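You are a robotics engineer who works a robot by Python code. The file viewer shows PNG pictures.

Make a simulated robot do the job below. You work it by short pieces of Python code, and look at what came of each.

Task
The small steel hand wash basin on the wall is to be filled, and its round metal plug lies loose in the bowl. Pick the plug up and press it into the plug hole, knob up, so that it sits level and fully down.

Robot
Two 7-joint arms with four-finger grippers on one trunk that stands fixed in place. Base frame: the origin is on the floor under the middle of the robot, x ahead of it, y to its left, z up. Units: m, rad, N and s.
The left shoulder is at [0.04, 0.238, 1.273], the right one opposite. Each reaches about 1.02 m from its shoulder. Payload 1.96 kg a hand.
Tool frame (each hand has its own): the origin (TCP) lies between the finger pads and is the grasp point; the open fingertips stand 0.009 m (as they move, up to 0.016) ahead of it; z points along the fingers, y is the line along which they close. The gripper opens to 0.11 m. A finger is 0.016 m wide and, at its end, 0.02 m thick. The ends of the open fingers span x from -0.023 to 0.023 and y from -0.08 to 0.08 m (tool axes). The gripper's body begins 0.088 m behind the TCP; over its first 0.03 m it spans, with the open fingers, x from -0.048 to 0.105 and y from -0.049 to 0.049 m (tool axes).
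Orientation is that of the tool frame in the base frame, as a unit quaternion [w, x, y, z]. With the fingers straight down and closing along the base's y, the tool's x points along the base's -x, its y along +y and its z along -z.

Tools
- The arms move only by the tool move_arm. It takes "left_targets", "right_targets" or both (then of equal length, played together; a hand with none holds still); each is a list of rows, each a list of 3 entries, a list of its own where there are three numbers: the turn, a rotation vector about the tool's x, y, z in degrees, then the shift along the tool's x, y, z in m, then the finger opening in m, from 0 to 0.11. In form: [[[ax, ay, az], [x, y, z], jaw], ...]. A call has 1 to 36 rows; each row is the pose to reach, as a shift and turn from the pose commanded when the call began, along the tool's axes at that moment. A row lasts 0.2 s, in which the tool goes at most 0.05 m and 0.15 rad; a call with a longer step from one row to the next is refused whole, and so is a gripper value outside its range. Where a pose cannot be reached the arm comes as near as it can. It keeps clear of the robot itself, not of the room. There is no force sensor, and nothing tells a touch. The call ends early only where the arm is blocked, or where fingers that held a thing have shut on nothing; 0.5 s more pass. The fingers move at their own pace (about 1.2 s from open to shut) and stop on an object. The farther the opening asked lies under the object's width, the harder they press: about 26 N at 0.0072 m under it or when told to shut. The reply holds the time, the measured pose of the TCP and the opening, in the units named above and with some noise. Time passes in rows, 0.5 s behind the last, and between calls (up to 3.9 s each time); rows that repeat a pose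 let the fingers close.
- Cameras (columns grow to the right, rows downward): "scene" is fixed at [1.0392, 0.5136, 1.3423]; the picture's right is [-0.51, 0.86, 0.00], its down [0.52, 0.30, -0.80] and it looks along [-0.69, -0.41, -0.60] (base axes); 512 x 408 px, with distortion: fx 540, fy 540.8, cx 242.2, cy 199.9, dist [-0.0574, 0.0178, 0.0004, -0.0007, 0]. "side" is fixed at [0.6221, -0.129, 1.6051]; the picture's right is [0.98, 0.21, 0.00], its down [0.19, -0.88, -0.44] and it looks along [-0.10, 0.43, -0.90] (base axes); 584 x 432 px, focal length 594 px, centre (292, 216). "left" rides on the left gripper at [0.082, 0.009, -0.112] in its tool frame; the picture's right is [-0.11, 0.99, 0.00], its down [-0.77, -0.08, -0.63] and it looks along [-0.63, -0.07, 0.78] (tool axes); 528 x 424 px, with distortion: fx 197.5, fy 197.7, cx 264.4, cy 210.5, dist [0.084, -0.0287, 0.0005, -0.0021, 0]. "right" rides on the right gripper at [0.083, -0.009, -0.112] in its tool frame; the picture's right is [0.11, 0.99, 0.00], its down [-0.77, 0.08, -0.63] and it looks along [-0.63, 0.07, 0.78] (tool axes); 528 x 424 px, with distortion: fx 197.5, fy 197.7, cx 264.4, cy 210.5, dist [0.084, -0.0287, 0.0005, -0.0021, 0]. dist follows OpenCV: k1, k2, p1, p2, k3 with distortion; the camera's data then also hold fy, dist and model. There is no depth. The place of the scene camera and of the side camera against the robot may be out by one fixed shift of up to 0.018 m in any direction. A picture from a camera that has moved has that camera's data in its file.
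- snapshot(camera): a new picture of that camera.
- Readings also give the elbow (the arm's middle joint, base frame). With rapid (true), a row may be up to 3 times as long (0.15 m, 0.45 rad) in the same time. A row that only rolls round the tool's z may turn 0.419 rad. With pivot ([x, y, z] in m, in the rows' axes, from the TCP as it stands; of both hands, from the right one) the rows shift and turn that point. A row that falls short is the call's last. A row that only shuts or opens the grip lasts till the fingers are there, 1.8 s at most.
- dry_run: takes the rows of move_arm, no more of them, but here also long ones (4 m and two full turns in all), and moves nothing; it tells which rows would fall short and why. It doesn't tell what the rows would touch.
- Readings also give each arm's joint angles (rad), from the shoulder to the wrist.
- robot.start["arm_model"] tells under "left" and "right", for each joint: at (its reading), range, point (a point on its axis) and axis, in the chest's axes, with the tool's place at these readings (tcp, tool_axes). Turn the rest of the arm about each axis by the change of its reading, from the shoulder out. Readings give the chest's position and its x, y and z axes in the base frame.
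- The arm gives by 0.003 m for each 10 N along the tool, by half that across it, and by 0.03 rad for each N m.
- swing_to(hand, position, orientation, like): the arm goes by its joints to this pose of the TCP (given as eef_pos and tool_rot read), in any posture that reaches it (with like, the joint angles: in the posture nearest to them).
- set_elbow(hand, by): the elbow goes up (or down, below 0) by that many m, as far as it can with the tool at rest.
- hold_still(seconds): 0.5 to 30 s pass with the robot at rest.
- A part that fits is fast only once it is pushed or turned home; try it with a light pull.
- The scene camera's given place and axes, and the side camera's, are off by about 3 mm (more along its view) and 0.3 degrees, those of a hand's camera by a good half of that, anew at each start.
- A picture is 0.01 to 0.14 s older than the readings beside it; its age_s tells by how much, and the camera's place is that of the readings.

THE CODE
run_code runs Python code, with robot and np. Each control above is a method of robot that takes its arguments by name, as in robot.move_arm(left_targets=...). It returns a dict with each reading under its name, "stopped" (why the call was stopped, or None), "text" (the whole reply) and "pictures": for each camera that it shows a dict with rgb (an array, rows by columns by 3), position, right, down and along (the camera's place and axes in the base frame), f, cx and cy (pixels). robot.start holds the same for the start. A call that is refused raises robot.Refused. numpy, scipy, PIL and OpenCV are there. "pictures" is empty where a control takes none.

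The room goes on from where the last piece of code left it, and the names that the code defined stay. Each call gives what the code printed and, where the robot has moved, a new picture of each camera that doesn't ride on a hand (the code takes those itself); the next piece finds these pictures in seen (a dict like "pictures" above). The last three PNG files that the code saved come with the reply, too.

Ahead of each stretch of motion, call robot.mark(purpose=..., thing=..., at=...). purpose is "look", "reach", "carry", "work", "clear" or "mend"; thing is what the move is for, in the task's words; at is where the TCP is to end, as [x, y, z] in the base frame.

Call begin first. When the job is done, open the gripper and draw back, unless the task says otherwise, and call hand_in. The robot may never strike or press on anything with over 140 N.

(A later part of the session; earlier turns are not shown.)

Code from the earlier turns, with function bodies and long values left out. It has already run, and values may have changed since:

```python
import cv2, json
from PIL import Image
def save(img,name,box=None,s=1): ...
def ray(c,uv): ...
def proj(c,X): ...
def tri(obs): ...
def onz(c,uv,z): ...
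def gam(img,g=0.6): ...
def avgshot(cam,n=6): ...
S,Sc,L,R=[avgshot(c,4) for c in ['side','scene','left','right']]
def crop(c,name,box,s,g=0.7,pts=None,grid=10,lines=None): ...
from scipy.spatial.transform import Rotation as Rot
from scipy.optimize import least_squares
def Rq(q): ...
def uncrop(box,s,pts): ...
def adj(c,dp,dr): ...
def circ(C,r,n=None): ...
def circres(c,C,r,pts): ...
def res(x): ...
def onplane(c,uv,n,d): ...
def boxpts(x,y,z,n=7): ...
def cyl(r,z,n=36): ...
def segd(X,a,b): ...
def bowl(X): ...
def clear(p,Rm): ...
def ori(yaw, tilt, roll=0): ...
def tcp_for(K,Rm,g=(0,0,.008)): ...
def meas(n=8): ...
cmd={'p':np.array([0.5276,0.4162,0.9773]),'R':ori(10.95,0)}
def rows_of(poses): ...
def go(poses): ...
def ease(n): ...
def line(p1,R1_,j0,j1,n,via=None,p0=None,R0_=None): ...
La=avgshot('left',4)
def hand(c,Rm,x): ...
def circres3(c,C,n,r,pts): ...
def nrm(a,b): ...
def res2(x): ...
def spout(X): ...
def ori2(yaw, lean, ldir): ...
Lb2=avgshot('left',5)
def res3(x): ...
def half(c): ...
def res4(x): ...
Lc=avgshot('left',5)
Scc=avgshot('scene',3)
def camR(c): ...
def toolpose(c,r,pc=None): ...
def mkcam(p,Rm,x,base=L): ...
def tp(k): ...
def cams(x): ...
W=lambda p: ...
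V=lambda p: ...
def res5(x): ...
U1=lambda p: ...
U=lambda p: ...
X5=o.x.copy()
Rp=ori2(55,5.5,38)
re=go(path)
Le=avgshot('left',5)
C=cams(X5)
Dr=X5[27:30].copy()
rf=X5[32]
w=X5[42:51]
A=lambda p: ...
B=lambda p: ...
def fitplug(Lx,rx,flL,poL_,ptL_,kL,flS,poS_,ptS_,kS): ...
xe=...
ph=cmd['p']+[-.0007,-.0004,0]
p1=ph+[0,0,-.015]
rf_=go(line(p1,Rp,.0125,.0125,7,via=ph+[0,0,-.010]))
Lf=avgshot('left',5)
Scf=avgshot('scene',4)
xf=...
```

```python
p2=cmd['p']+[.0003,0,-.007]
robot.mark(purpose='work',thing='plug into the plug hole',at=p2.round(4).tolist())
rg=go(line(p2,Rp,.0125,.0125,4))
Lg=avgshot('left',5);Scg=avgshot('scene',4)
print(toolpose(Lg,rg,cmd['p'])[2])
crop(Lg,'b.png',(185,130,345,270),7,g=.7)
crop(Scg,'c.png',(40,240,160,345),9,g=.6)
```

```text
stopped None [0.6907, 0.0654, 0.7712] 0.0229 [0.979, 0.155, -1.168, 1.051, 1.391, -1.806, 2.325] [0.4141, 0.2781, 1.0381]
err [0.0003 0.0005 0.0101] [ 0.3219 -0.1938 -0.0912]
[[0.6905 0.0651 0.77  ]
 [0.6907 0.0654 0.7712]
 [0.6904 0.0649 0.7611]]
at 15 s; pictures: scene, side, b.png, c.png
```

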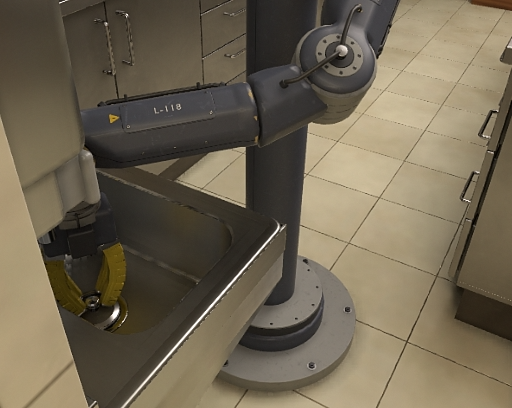

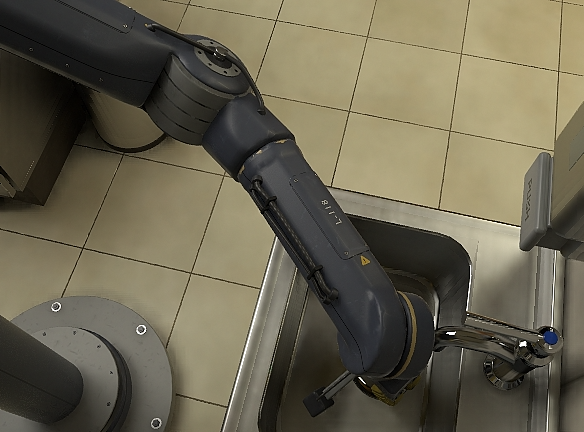

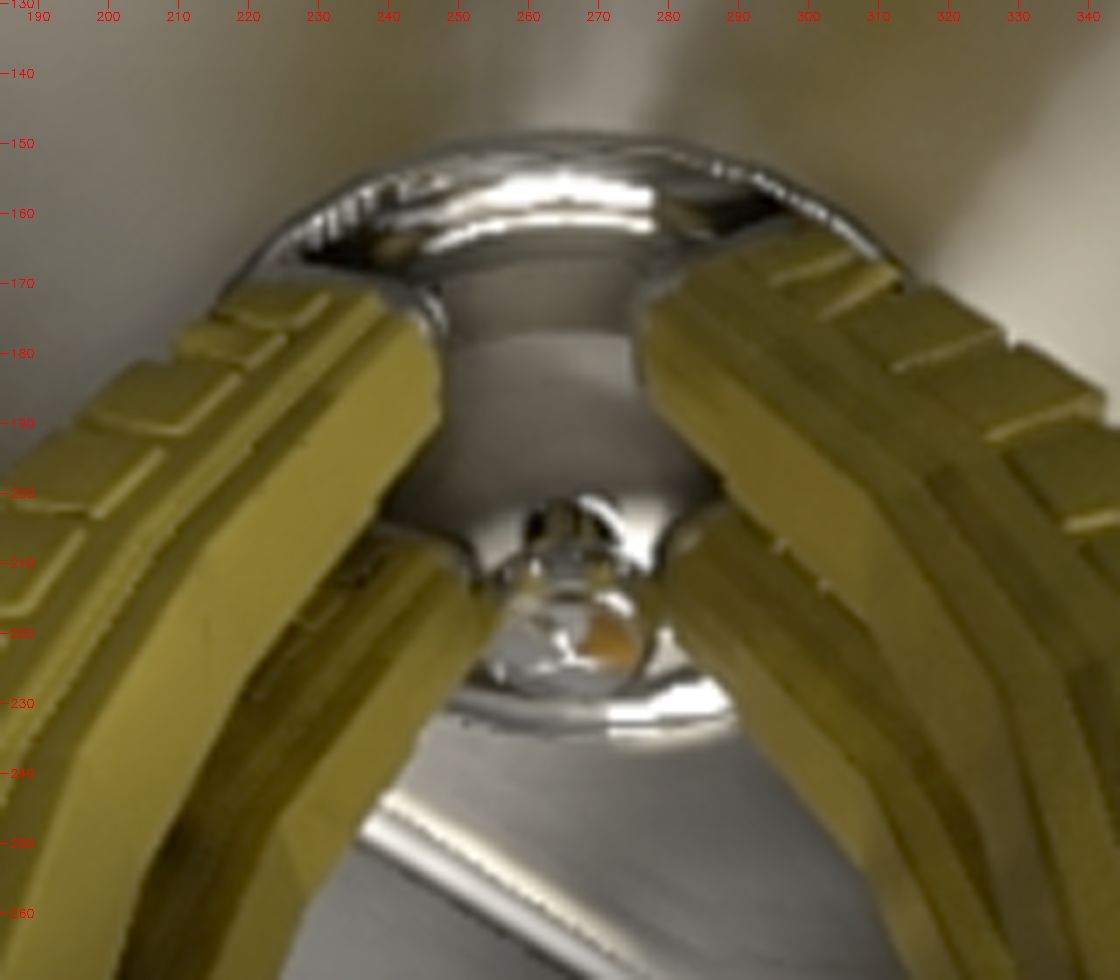

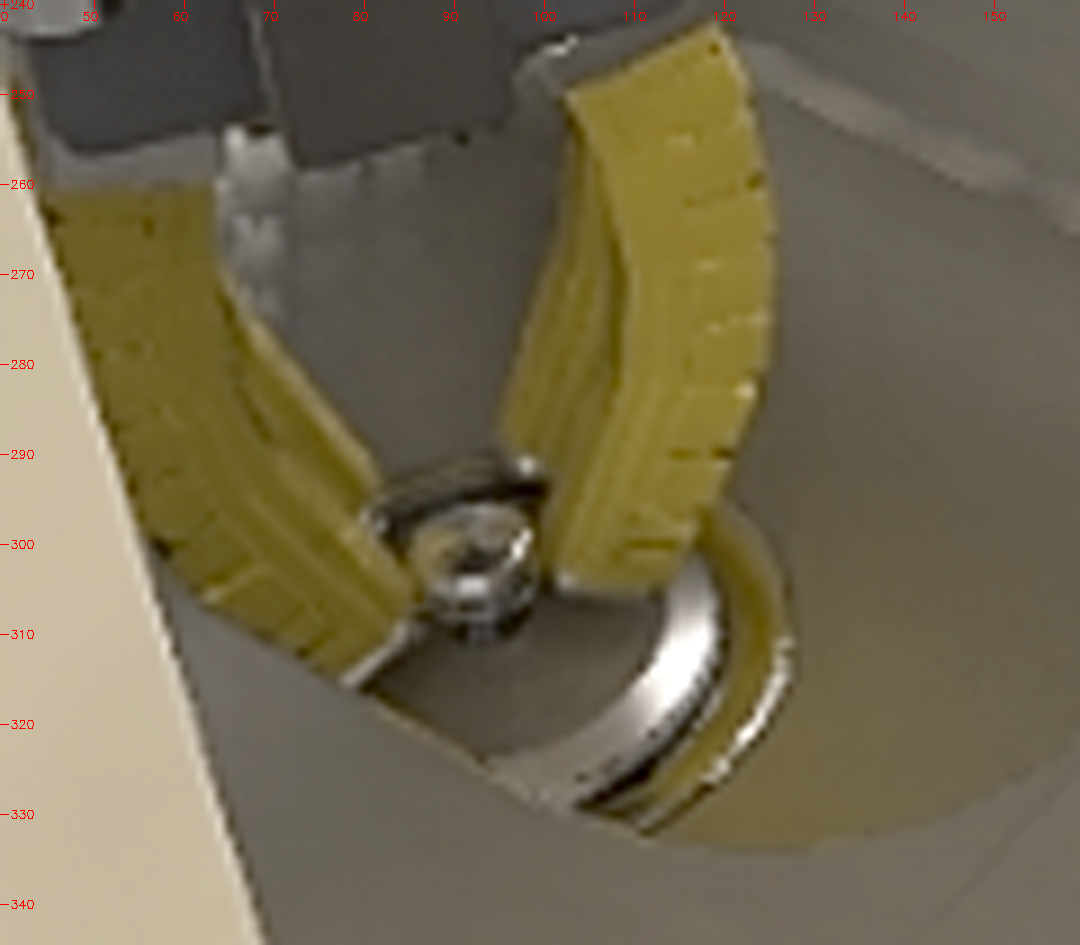

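```python
p3=np.r_[cmd['p'][:2],.7763]
robot.mark(purpose='work',thing='plug, light pull to check the fit',at=p3.round(4).tolist())
rh=go(line(p3,Rp,.0125,.0125,5))
Lh=avgshot('left',5);Sch=avgshot('scene',4)
print(toolpose(Lh,rh,cmd['p'])[2])
crop(Lh,'b.png',(185,130,345,270),7,g=.7)
crop(Sch,'c.png',(40,240,160,345),9,g=.6)
```

```text
stopped None [0.6892, 0.0662, 0.7767] 0.0191 [0.984, 0.159, -1.162, 1.063, 1.408, -1.826, 2.337] [0.4139, 0.28, 1.0392]
err [-0.0012  0.0013  0.0004] [0.0146 0.1584 0.0197]
[[0.6896 0.0656 0.7766]
 [0.6892 0.0662 0.7767]
 [0.6904 0.0649 0.7763]]
at 17 s; pictures: scene, side, b.png, c.png
```

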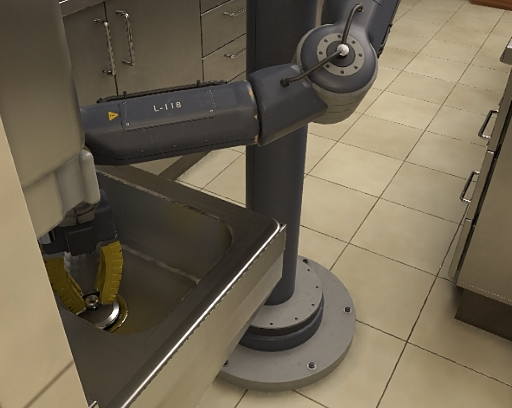

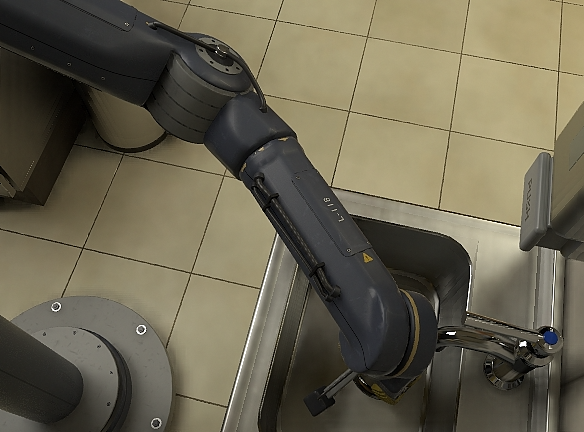

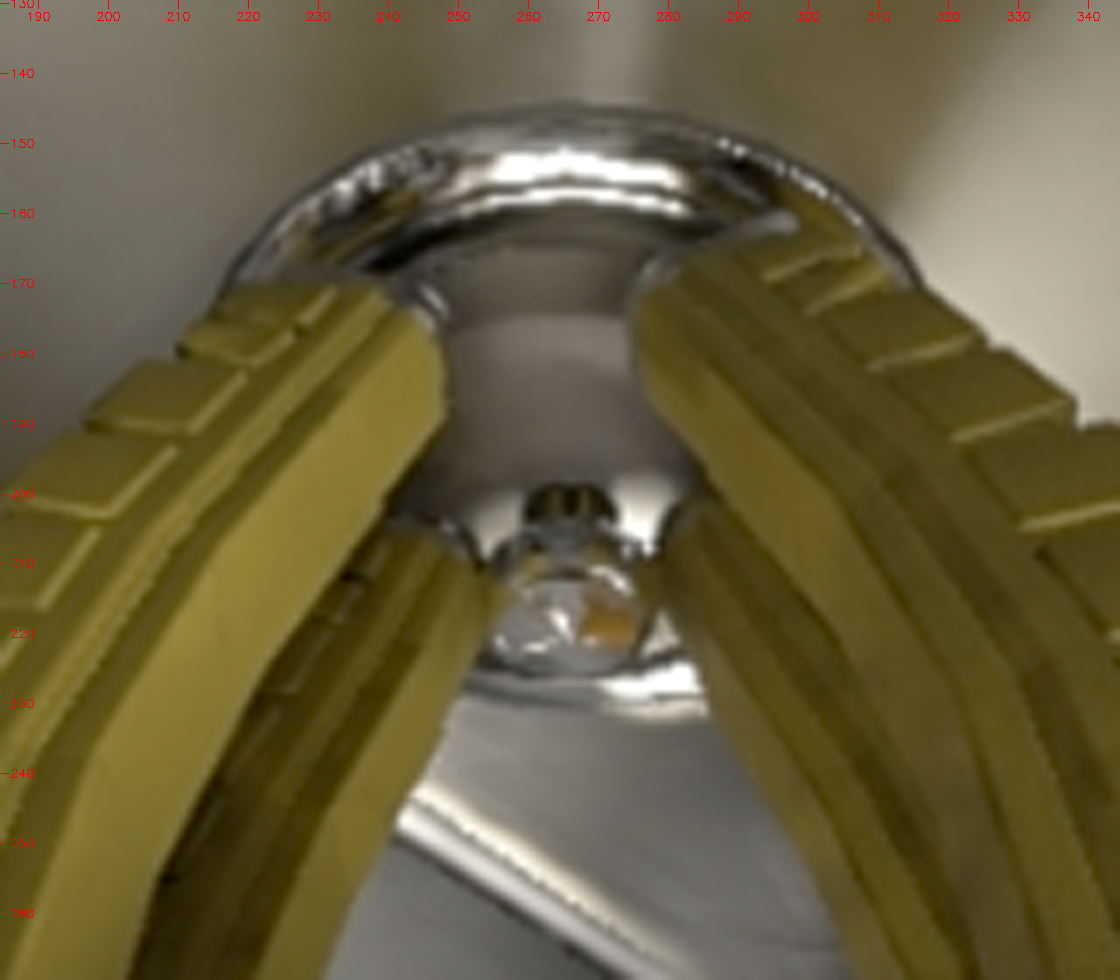

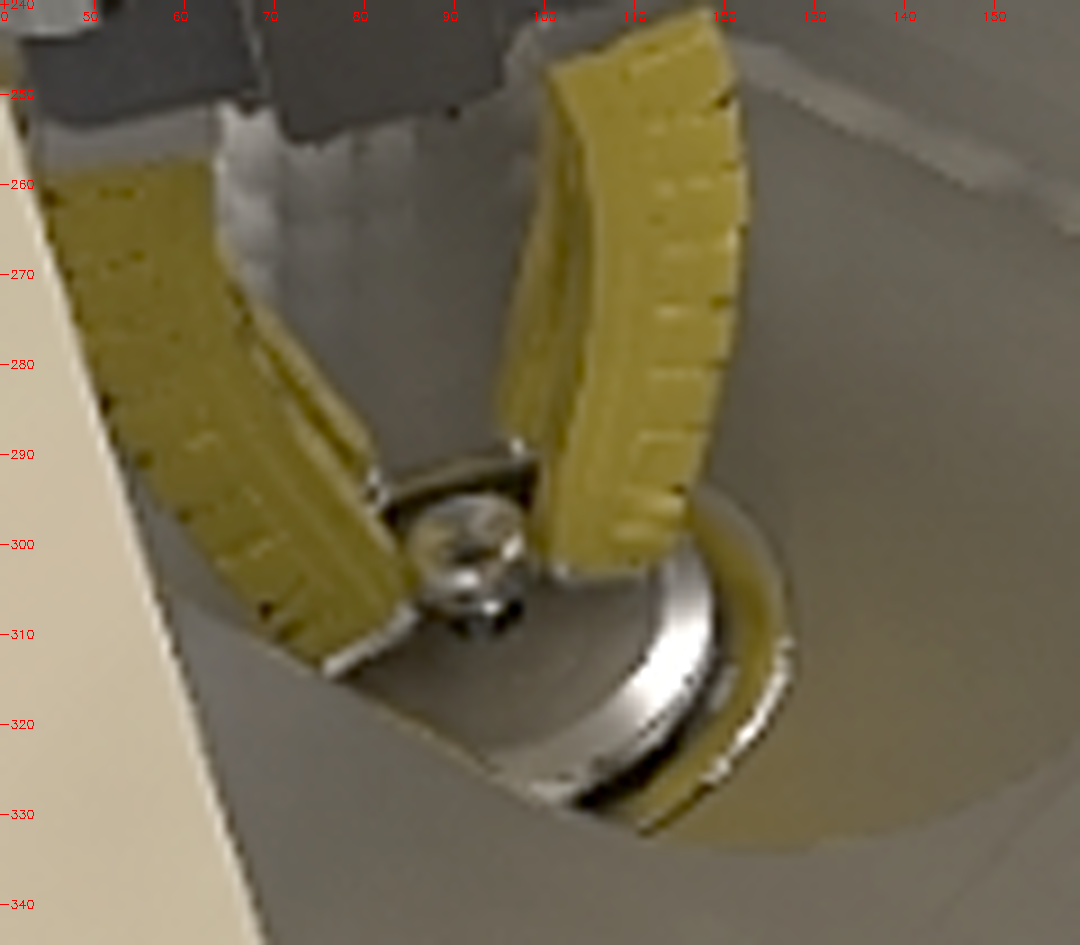

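```python
from scipy.ndimage import map_coordinates
def rect(c,img,z,ctr,half_=.055,res=.0002):
    a=np.arange(-half_,half_,res);X,Y=np.meshgrid(a,-a)
    uv=proj(c,np.stack([X.ravel()+ctr[0],Y.ravel()+ctr[1],np.full(X.size,z)],1)).astype(np.float32)
    return cv2.remap(gam(img,.6),uv[:,0].reshape(X.shape),uv[:,1].reshape(X.shape),cv2.INTER_CUBIC)
def rings(im,rs,res=.0002):
    im=im.copy();h=im.shape[0]//2
    for r in rs:
        for t in np.linspace(0,2*np.pi,48,endpoint=False): cv2.circle(im,(int(round(h+r/res*np.cos(t))),int(round(h+r/res*np.sin(t)))),1,(0,255,255),-1)
    return im
ims=[rings(rect(C['Sc'],s['rgb'],.7521,Dr),[.034]) for s in(Sc,Scf,Scg,Sch)]
Image.fromarray(np.vstack([np.hstack(ims[:2]),np.hstack(ims[2:])])).save('a.png')
def shift(a,b,box):
    A_=np.sqrt(a['rgb'].astype(float).mean(2));B_=np.sqrt(b['rgb'].astype(float).mean(2))
    yy,xx=np.mgrid[box[1]:box[3],box[0]:box[2]]
    return least_squares(lambda d:(map_coordinates(B_,[yy+d[1],xx+d[0]],order=3)-A_[yy,xx]).ravel(),[0.01,0.01],diff_step=None).x
for nm,a,b in[('f-g',Scf,Scg),('g-h',Scg,Sch)]:
    print(nm,'knob',shift(a,b,(87,295,99,312)),'edge',shift(a,b,(104,303,121,326)))
ims=[rings(rect(C['S'],S['rgb'],.7493,Dr),[.0455,.034,.0304]),rings(rect(C['La'],La['rgb'],.7493,Dr),[.0455,.034,.0304]),rings(rect(C['Lc'],Lc['rgb'],.7493,Dr),[.0455,.034,.0304]),rings(rect(C['Lb'],Lb2['rgb'],.7493,Dr),[.0455,.034,.0304])]
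Image.fromarray(np.vstack([np.hstack(ims[:2]),np.hstack(ims[2:])])).save('b.png')
Rh=avgshot('right',4);crop(Rh,'c.png',(315,165,405,245),10,g=.6)
```

```text
f-g knob [-0.5427  0.2592] edge [-0.2524  0.1838]
g-h knob [-0.4706 -0.7118] edge [-0.5394 -0.3363]
at 17 s; pictures: a.png, b.png, c.png
```

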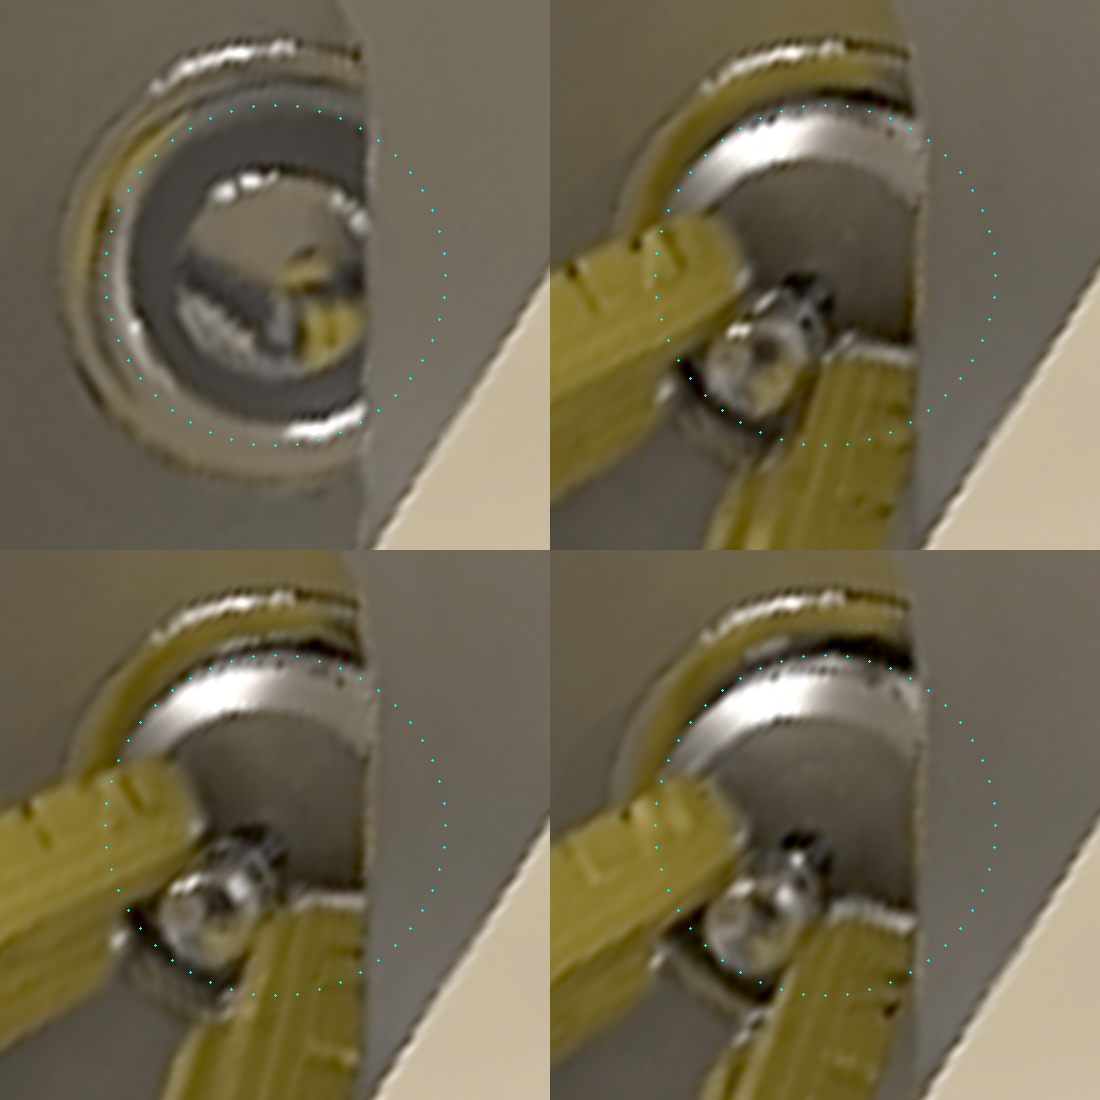

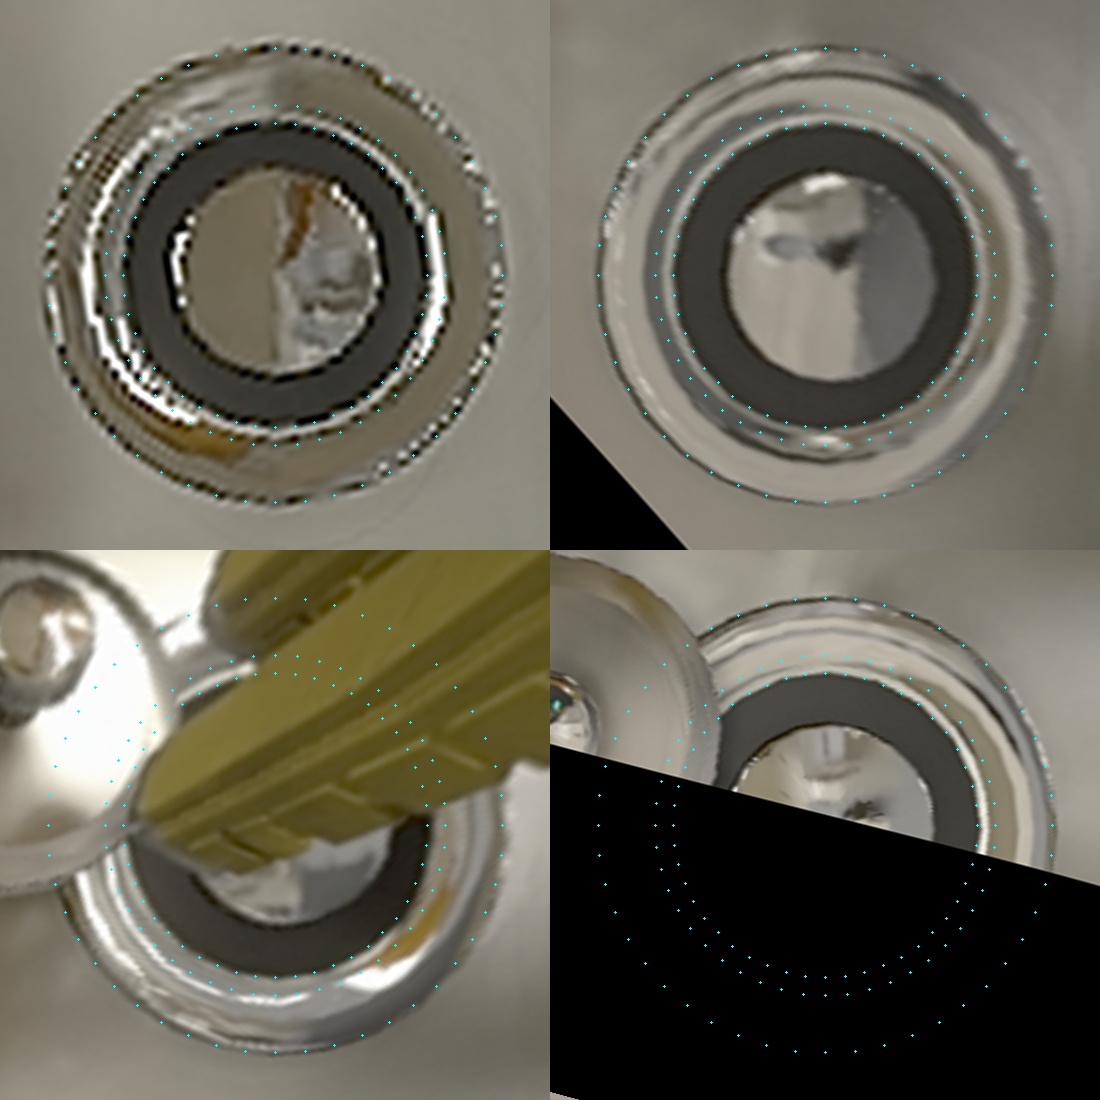

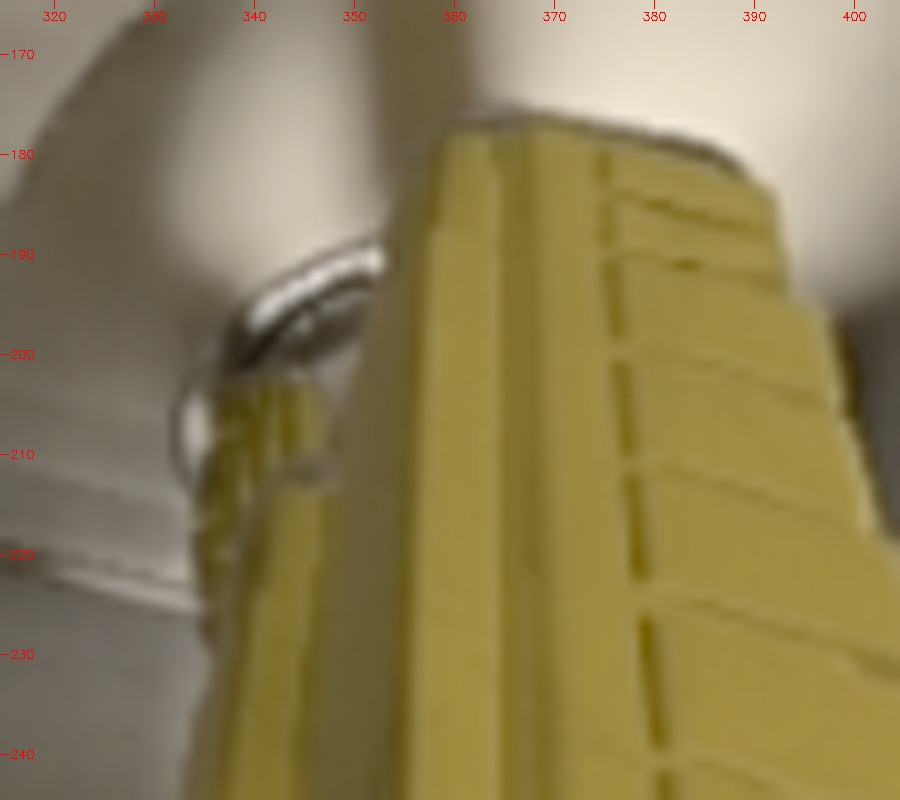

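```python
xy=cmd['p'][:2].copy()
robot.mark(purpose='work',thing='plug into the plug hole',at=np.r_[xy,.769].round(4).tolist())
up=line(np.r_[xy,.788],Rp,.0125,.0125,3)
dn=line(np.r_[xy,.768],Rp,.0125,.0125,6,via=np.r_[xy,.774],p0=up[-1][0],R0_=Rp)
ri=go(up+dn)
if ri['stopped'] is None:
    ri=go(line(np.r_[xy,.752],Rp,.0125,.0125,6))
Li=avgshot('left',5);Sci=avgshot('scene',4)
print(toolpose(Li,ri,cmd['p'])[2])
print('g-i knob',shift(Scg,Sci,(87,295,99,312)),'edge',shift(Scg,Sci,(104,303,121,326)))
crop(Li,'b.png',(185,130,345,270),7,g=.7)
crop(Sci,'c.png',(40,240,160,345),9,g=.6)
```

```text
stopped None [0.6903, 0.0649, 0.7726] 0.0196 [0.979, 0.155, -1.164, 1.056, 1.393, -1.819, 2.334] [0.4148, 0.2799, 1.0373]
err [-0.0001  0.      0.0046] [ 0.1244 -0.3006  0.0211]
stopped None [0.6908, 0.0651, 0.7682] 0.023 [0.974, 0.15, -1.159, 1.037, 1.386, -1.803, 2.314] [0.4137, 0.2711, 1.0353]
err [0.0004 0.0002 0.0162] [ 0.265   0.1635 -0.0936]
[[0.6891 0.0667 0.7674]
 [0.6908 0.0651 0.7682]
 [0.6904 0.0649 0.752 ]]
g-i knob [-0.488   0.2461] edge [-0.4823  0.3072]
at 21 s; pictures: scene, side, b.png, c.png
```

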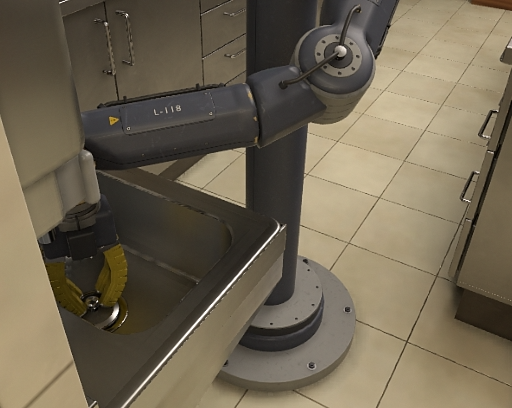

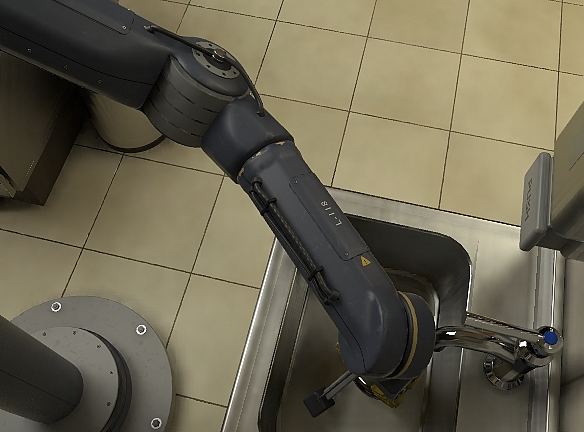

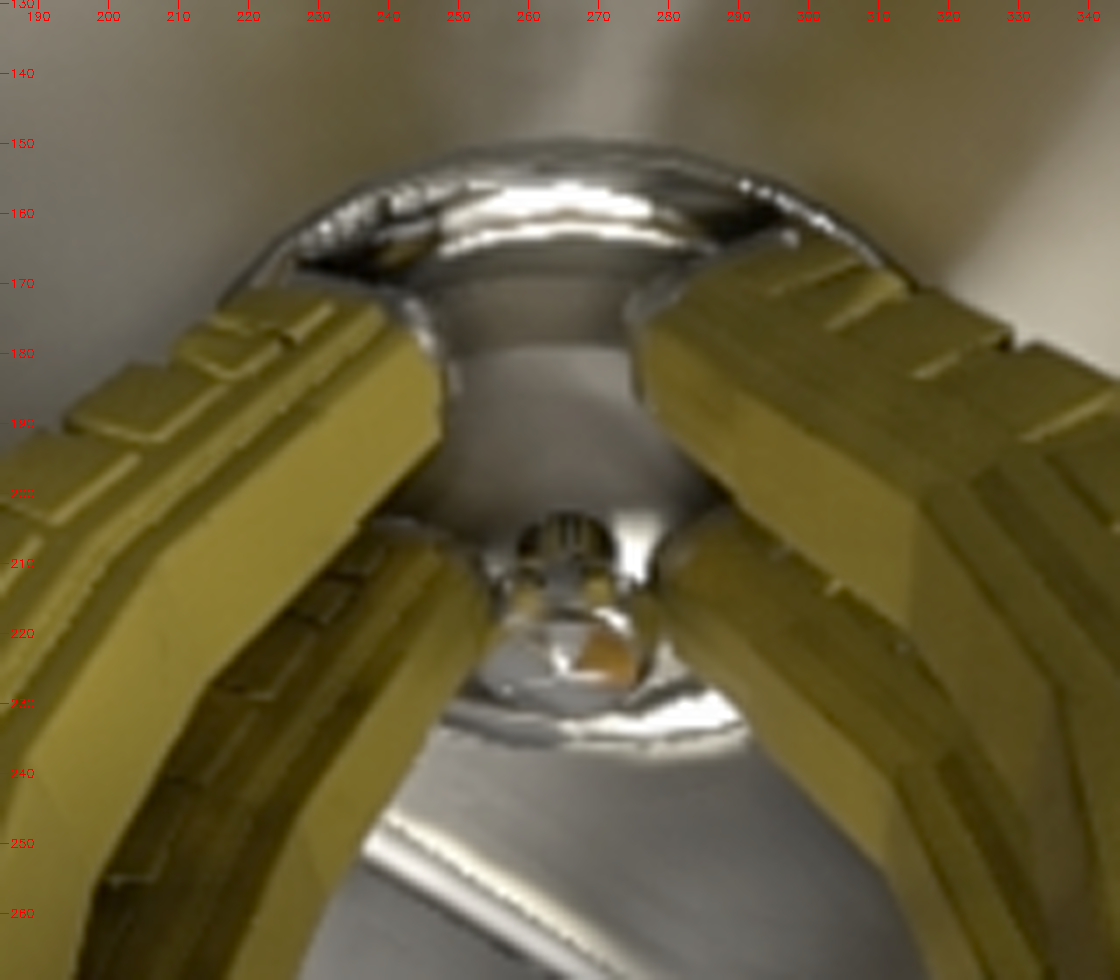

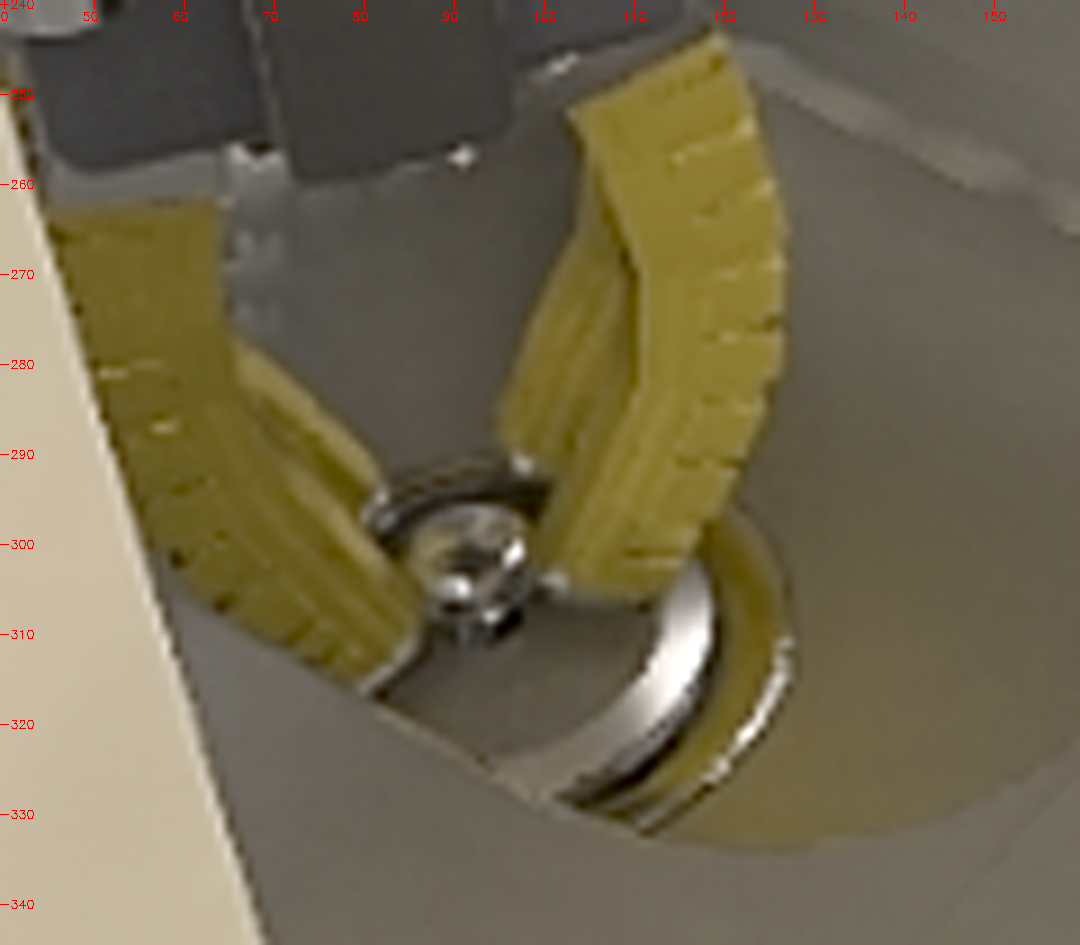

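```python
FS=B([(795,650),(745,750),(645,833),(760,530)])
xg=fitplug(Lg,rg,A([(217,295),(265,233),(350,177),(450,142),(570,129),(690,145),(780,183),(860,235),(908,285)]),A([(570,252),(490,260),(640,260)]),A([(570,331),(490,338),(570,696),(500,690),(660,684)]),A([(572,622)])[0],
  FS,B([(726,620),(701,706),(633,773),(575,805)]),B([(666,600),(638,681),(563,739),(500,758),(480,491),(420,512)]),B([(472,556)])[0])
xi=fitplug(Li,ri,A([(220,302),(275,238),(350,187),(450,152),(575,139),(690,155),(780,192),(860,243),(912,290)]),A([(570,267),(490,274),(640,275)]),A([(570,344),(490,350),(570,712),(500,705),(660,700)]),A([(572,640)])[0],
  FS,B([(720,622),(696,708),(629,775),(568,806)]),B([(660,603),(634,683),(559,741),(500,759),(480,493),(420,514)]),B([(467,558)])[0])
```

```text
cost 11.328269374049604 pose corr [-0.0005 -0.0001  0.     -0.0003  0.0002  0.    ] plug-drain [-0.0002  0.0001  0.0028] tilt [-0.0177  0.0123] sd [0.0005 0.0004 0.0003 0.0244 0.0195] [ 0.0404 -0.4005 -0.5639 -0.3954]
cost 14.121269448429409 pose corr [ 0.0006 -0.0009  0.0004 -0.0003  0.0001 -0.0001] plug-drain [ 0.0004 -0.0002  0.0028] tilt [-0.0188  0.0133] sd [0.0005 0.0004 0.0003 0.0243 0.0195] [ 0.0404 -0.4005 -0.5639 -0.3954]
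at 21 s; pictures: none, as the robot has not moved
```

```python
p3=np.r_[xy,.7753]
robot.mark(purpose='work',thing='plug, light pull to check the fit',at=p3.round(4).tolist())
rj=go(line(p3,Rp,.0125,.0125,6))
Lj=avgshot('left',6);Scj=avgshot('scene',6)
print(toolpose(Lj,rj,cmd['p'])[2])
for nm,a in[('g',Scg),('h',Sch),('i',Sci)]: print(nm+'-j knob',shift(a,Scj,(87,295,99,312)),'edge',shift(a,Scj,(104,303,121,326)),'body',shift(a,Scj,(50,235,105,262)))
print('hand h-j knob',shift(Lh,Lj,(256,197,277,226)),'flange',shift(Lh,Lj,(235,140,300,150)))
crop(Lj,'b.png',(185,130,345,270),7,g=.7)
crop(Scj,'c.png',(40,240,160,345),9,g=.6)
```

```text
stopped None [0.6904, 0.0644, 0.7751] 0.0191 [0.981, 0.154, -1.157, 1.058, 1.401, -1.831, 2.335] [0.4172, 0.2751, 1.039]
err [-0.     -0.0005 -0.0002] [0.0674 0.0569 0.0187]
[[0.6899 0.0647 0.7746]
 [0.6904 0.0644 0.7751]
 [0.6904 0.0649 0.7753]]
g-j knob [-1.4305 -1.8161] edge [-2.6652 -0.263 ] body [-1.3606 -2.7095]
h-j knob [-0.8306 -1.4331] edge [-2.2302  0.4918] body [-0.4177  0.0743]
i-j knob [-0.6783 -2.3094] edge [-2.1766 -0.4092] body [-1.4501 -4.5016]
hand h-j knob [-0.5972  2.4174] flange [-0.5775  1.1538]
at 23 s; pictures: scene, side, b.png, c.png
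```

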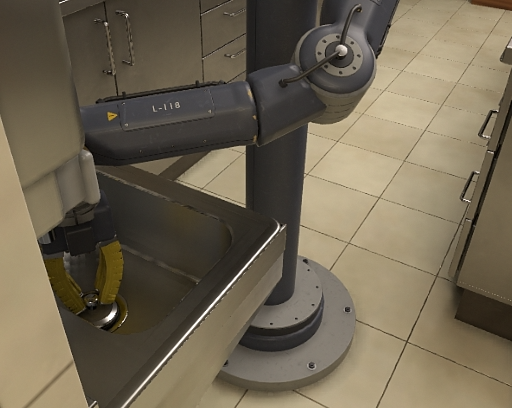

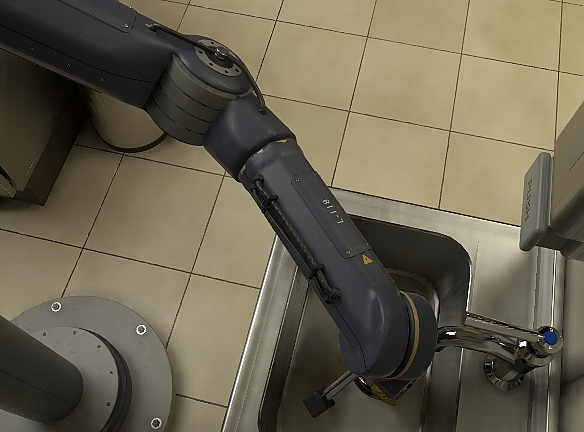

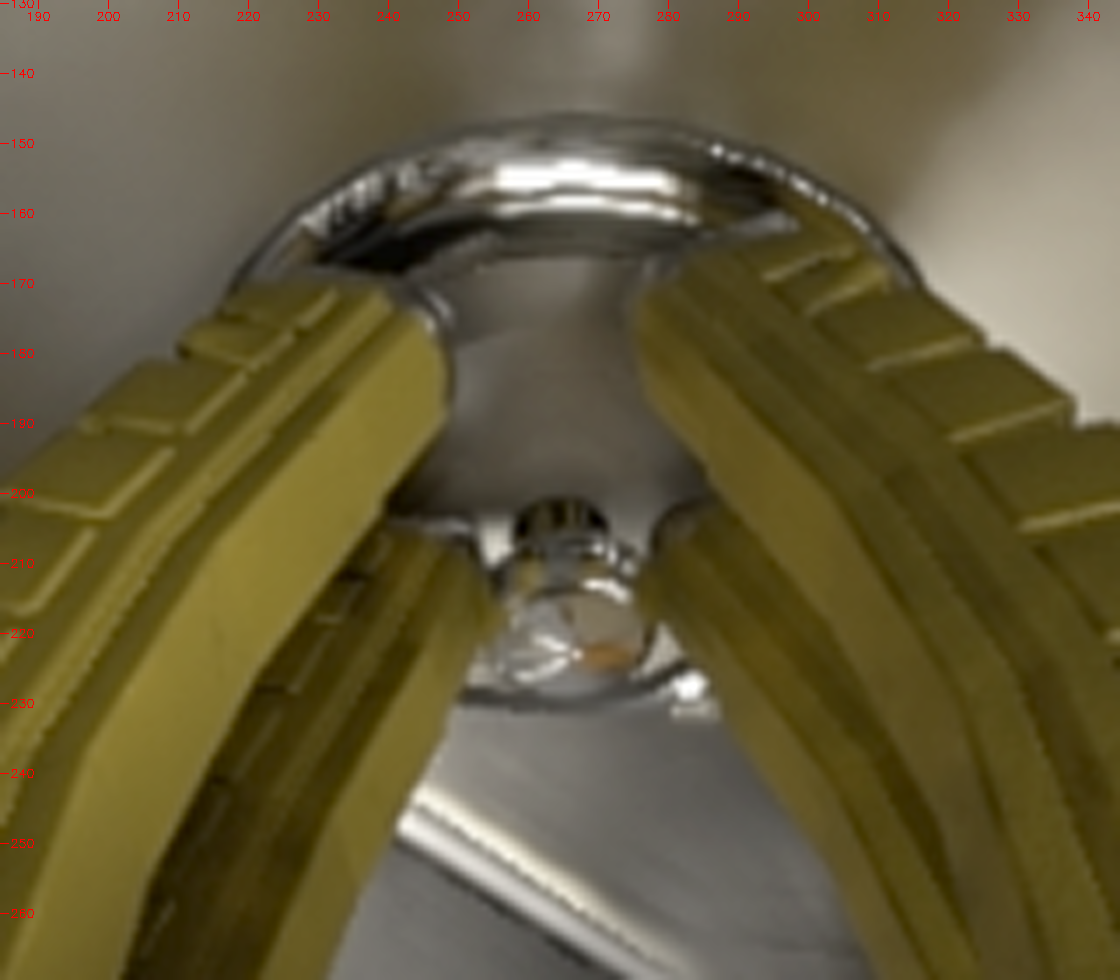

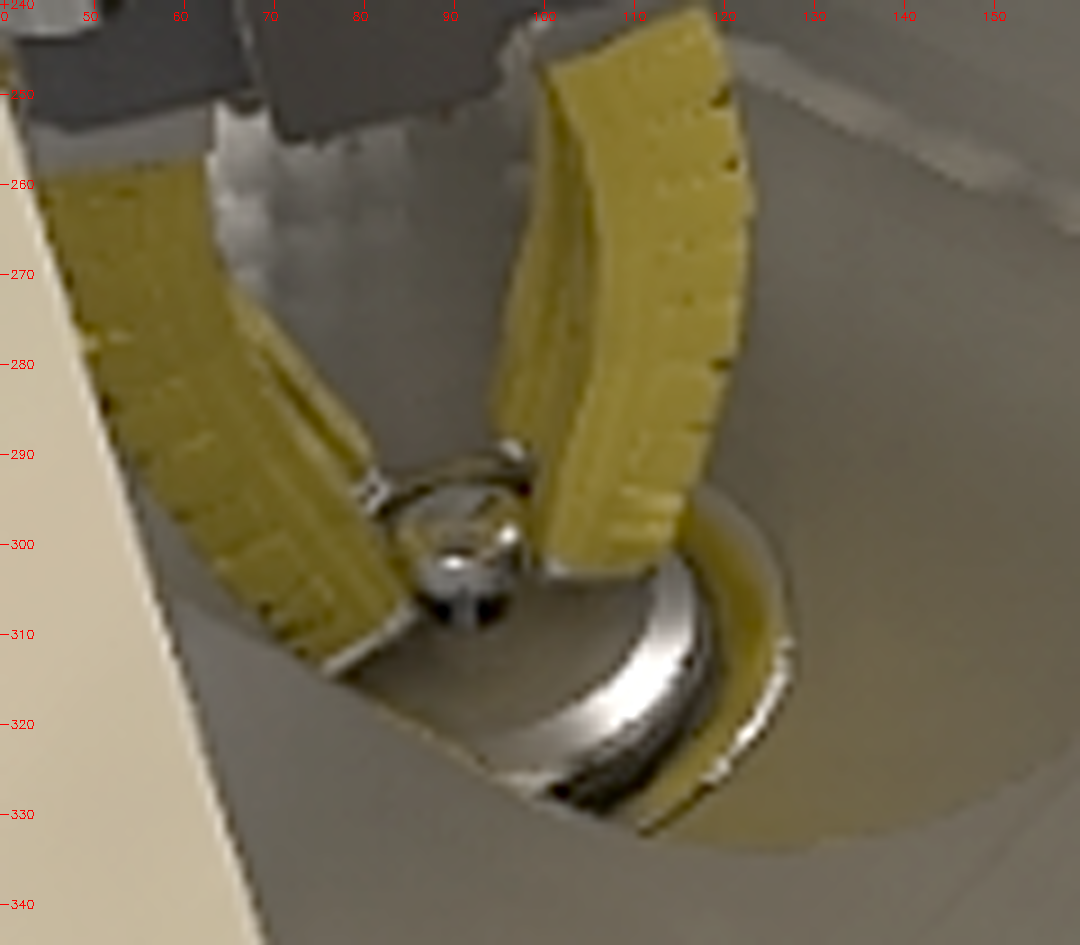

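```python
crop(Lj,'a.png',(235,140,300,240),11,g=.6,grid=5)
crop(Scj,'b.png',(72,285,132,338),17,g=.5,grid=5)
crop(Sci,'c.png',(72,285,132,338),17,g=.5,grid=5)
```

```text
at 23 s; pictures: a.png, b.png, c.png
```

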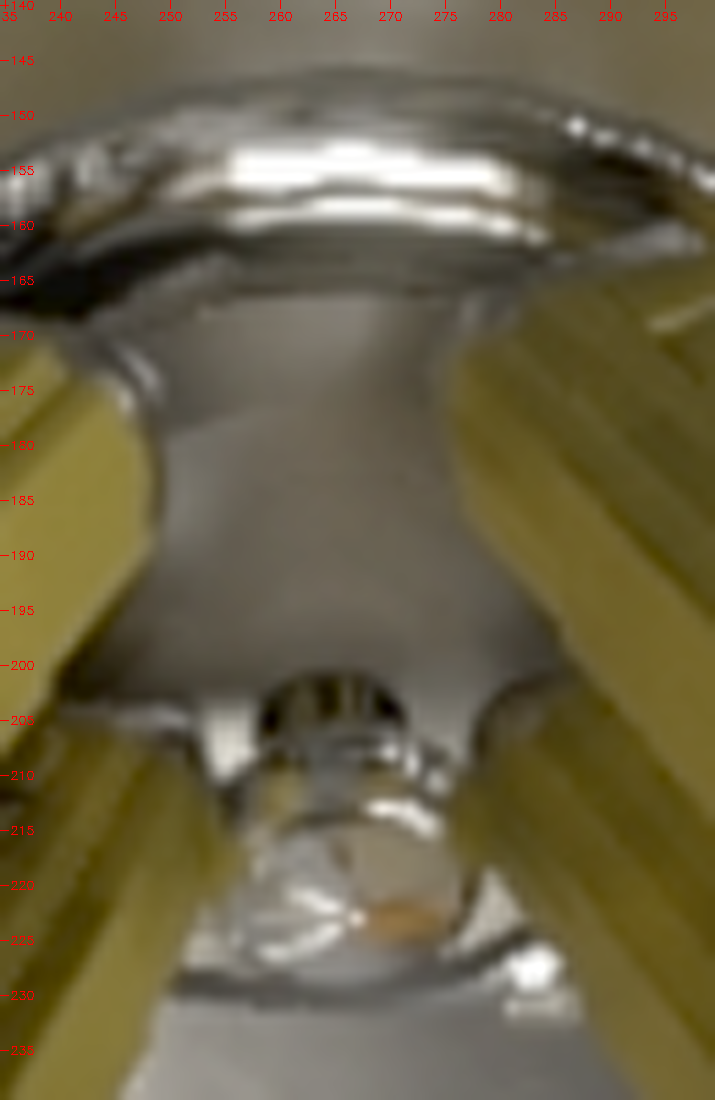

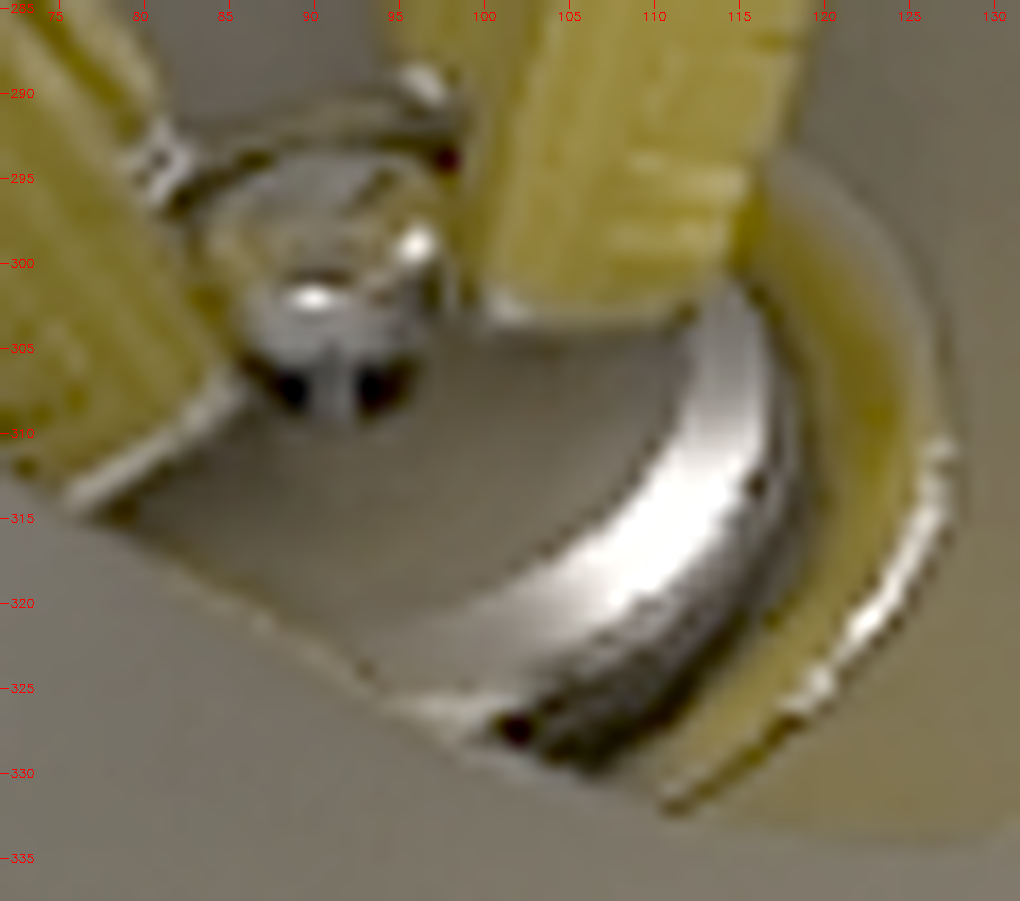

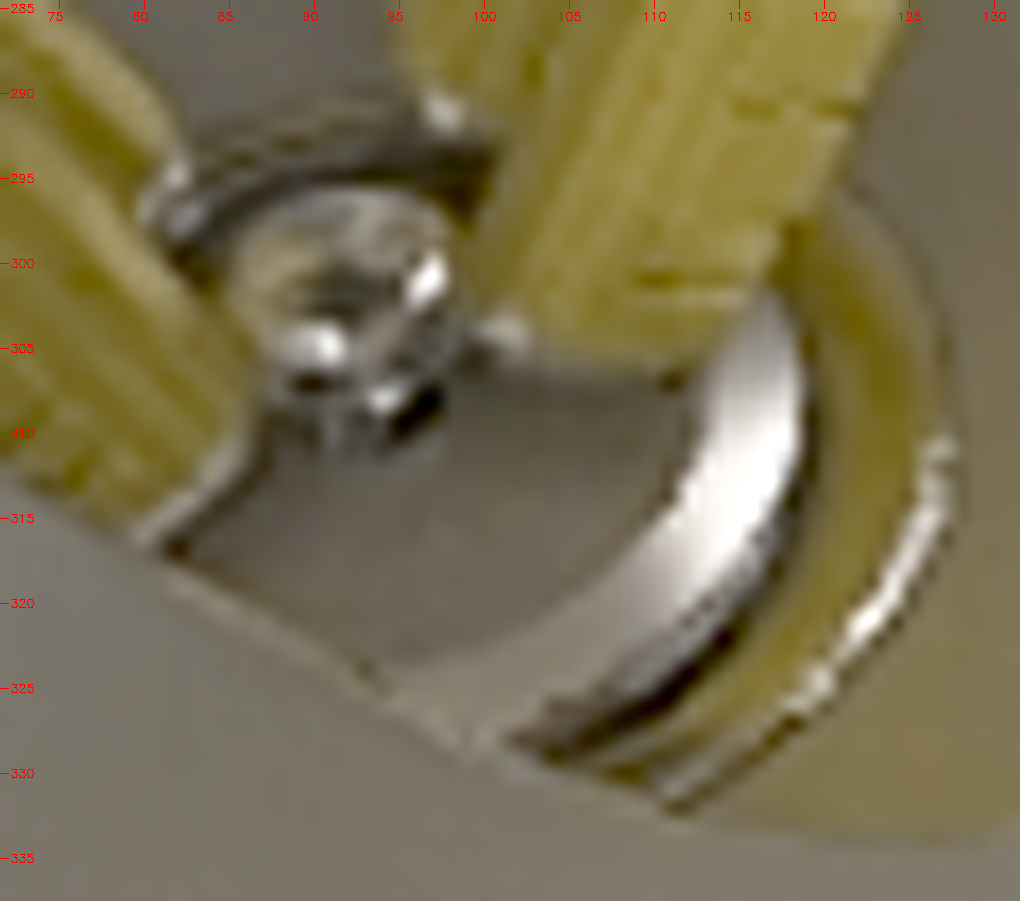

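```python
E=lambda p:uncrop((72,285),17,p)
xj=fitplug(Lj,rj,A([(222,292),(270,225),(350,162),(450,125),(575,112),(690,130),(780,168),(860,222),(922,288)]),[(265,165.8),(256,166.8),(275,166.8)],[(259,177),(251,179),(265,229.3),(252,228),(278,226.8)],[(265.8,218.2)],
  FS,E([(768,420),(735,535),(650,622),(560,680)]),E([(685,400),(635,495),(540,572),(440,615),(340,152),(230,185)]),E([(325,265)])[0])
xi=fitplug(Li,ri,A([(220,302),(275,238),(350,187),(450,152),(575,139),(690,155),(780,192),(860,243),(912,290)]),A([(570,271),(490,278),(640,279)]),A([(570,344),(490,350),(570,712),(500,705),(660,700)]),A([(572,640)])[0],
  FS,E([(803,400),(765,520),(680,625),(560,705)]),E([(705,400),(665,515),(570,605),(440,660),(360,187),(250,218)]),E([(350,300)])[0])
print(shift(Lh,Lj,(256,197,277,208)),shift(Lh,Lj,(255,208,278,228)))
```

```text
Traceback (most recent call last):
  File "code37", line 3, in <module>
    xj=fitplug(Lj,rj,A([(222,292),(270,225),(350,162),(450,125),(575,112),(690,130),(780,168),(860,222),(922,288)]),[(265,165.8),(256,166.8),(275,166.8)],[(259,177),(251,179),(265,229.3),(252,228),(278,226.8)],[(265.8,218.2)],
  File "code27", line 10, in fitplug
    o=least_squares(f,np.r_[np.zeros(6),Dr+[0,0,.01],0,0],x_scale=.003)
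  File "code27", line 8, in f
    return np.concatenate([x[:3]/.001,x[3:6]/.002,x[9:11]/.05,circres(c,Dr,rf,flL)/.5,circres3(c,Pc,n,w[5],poL_)/.6,circres3(c,Pc+n*w[6],n,w[7],ptL_)/.8,(proj(c,K)[0]-kL)/.6,
           ~~~~~~~~~~~~~~^^^^^^^^^^^^^^^^^^^^^^^^^^^^^^^^^^^^^^^^^^^^^^^^^^^^^^^^^^^^^^^^^^^^^^^^^^^^^^^^^^^^^^^^^^^^^^^^^^^^^^^^^^^^^^^^^^^^^^^^^^^^^^^^^^^^^^^^^^^^^^^^^^^^^
ValueError: all the input arrays must have same number of dimensions, but the array at index 0 has 1 dimension(s) and the array at index 6 has 2 dimension(s)
at 23 s; pictures: none, as the robot has not moved
```

```python
xj=fitplug(Lj,rj,A([(222,292),(270,225),(350,162),(450,125),(575,112),(690,130),(780,168),(860,222),(922,288)]),[(265,165.8),(256,166.8),(275,166.8)],[(259,177),(251,179),(265,229.3),(252,228),(278,226.8)],(265.8,218.2),
  FS,E([(768,420),(735,535),(650,622),(560,680)]),E([(685,400),(635,495),(540,572),(440,615),(340,152),(230,185)]),E([(325,265)])[0])
xi=fitplug(Li,ri,A([(220,302),(275,238),(350,187),(450,152),(575,139),(690,155),(780,192),(860,243),(912,290)]),A([(570,271),(490,278),(640,279)]),A([(570,344),(490,350),(570,712),(500,705),(660,700)]),A([(572,640)])[0],
  FS,E([(803,400),(765,520),(680,625),(560,705)]),E([(705,400),(665,515),(570,605),(440,660),(360,187),(250,218)]),E([(350,300)])[0])
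print(shift(Lh,Lj,(256,197,277,208)),shift(Lh,Lj,(255,208,278,228)))
for x in(xe,xf,xg,xi,xj): print('knob-drain',x[6:9]+nrm(*x[9:11])*w[8]-Dr)
crop(Scc,'a.png',(102,268,162,321),17,g=.5,grid=5)
```

```text
cost 11.382137739052064 pose corr [-0.0001 -0.0004  0.0008  0.0001  0.     -0.    ] plug-drain [ 0.0014 -0.0012  0.0072] tilt [-0.0526  0.0121] sd [0.0005 0.0004 0.0003 0.0249 0.0197] [ 0.0404 -0.4005 -0.5639 -0.3954]
cost 14.88851362369031 pose corr [ 0.0004 -0.0012  0.0012  0.0002 -0.0001 -0.0001] plug-drain [ 0.0006 -0.0001  0.0035] tilt [-0.0207 -0.0069] sd [0.0005 0.0004 0.0003 0.0248 0.0195] [ 0.0404 -0.4005 -0.5639 -0.3954]
[-1.3194  2.4892] [0.1409 2.5604]
knob-drain [0.0005 0.0007 0.0298]
knob-drain [-0.001   0.0004  0.0217]
knob-drain [-0.0006  0.0003  0.0217]
knob-drain [ 0.0003 -0.0003  0.0224]
knob-drain [ 0.0004 -0.001   0.0261]
at 23 s; pictures: a.png
```

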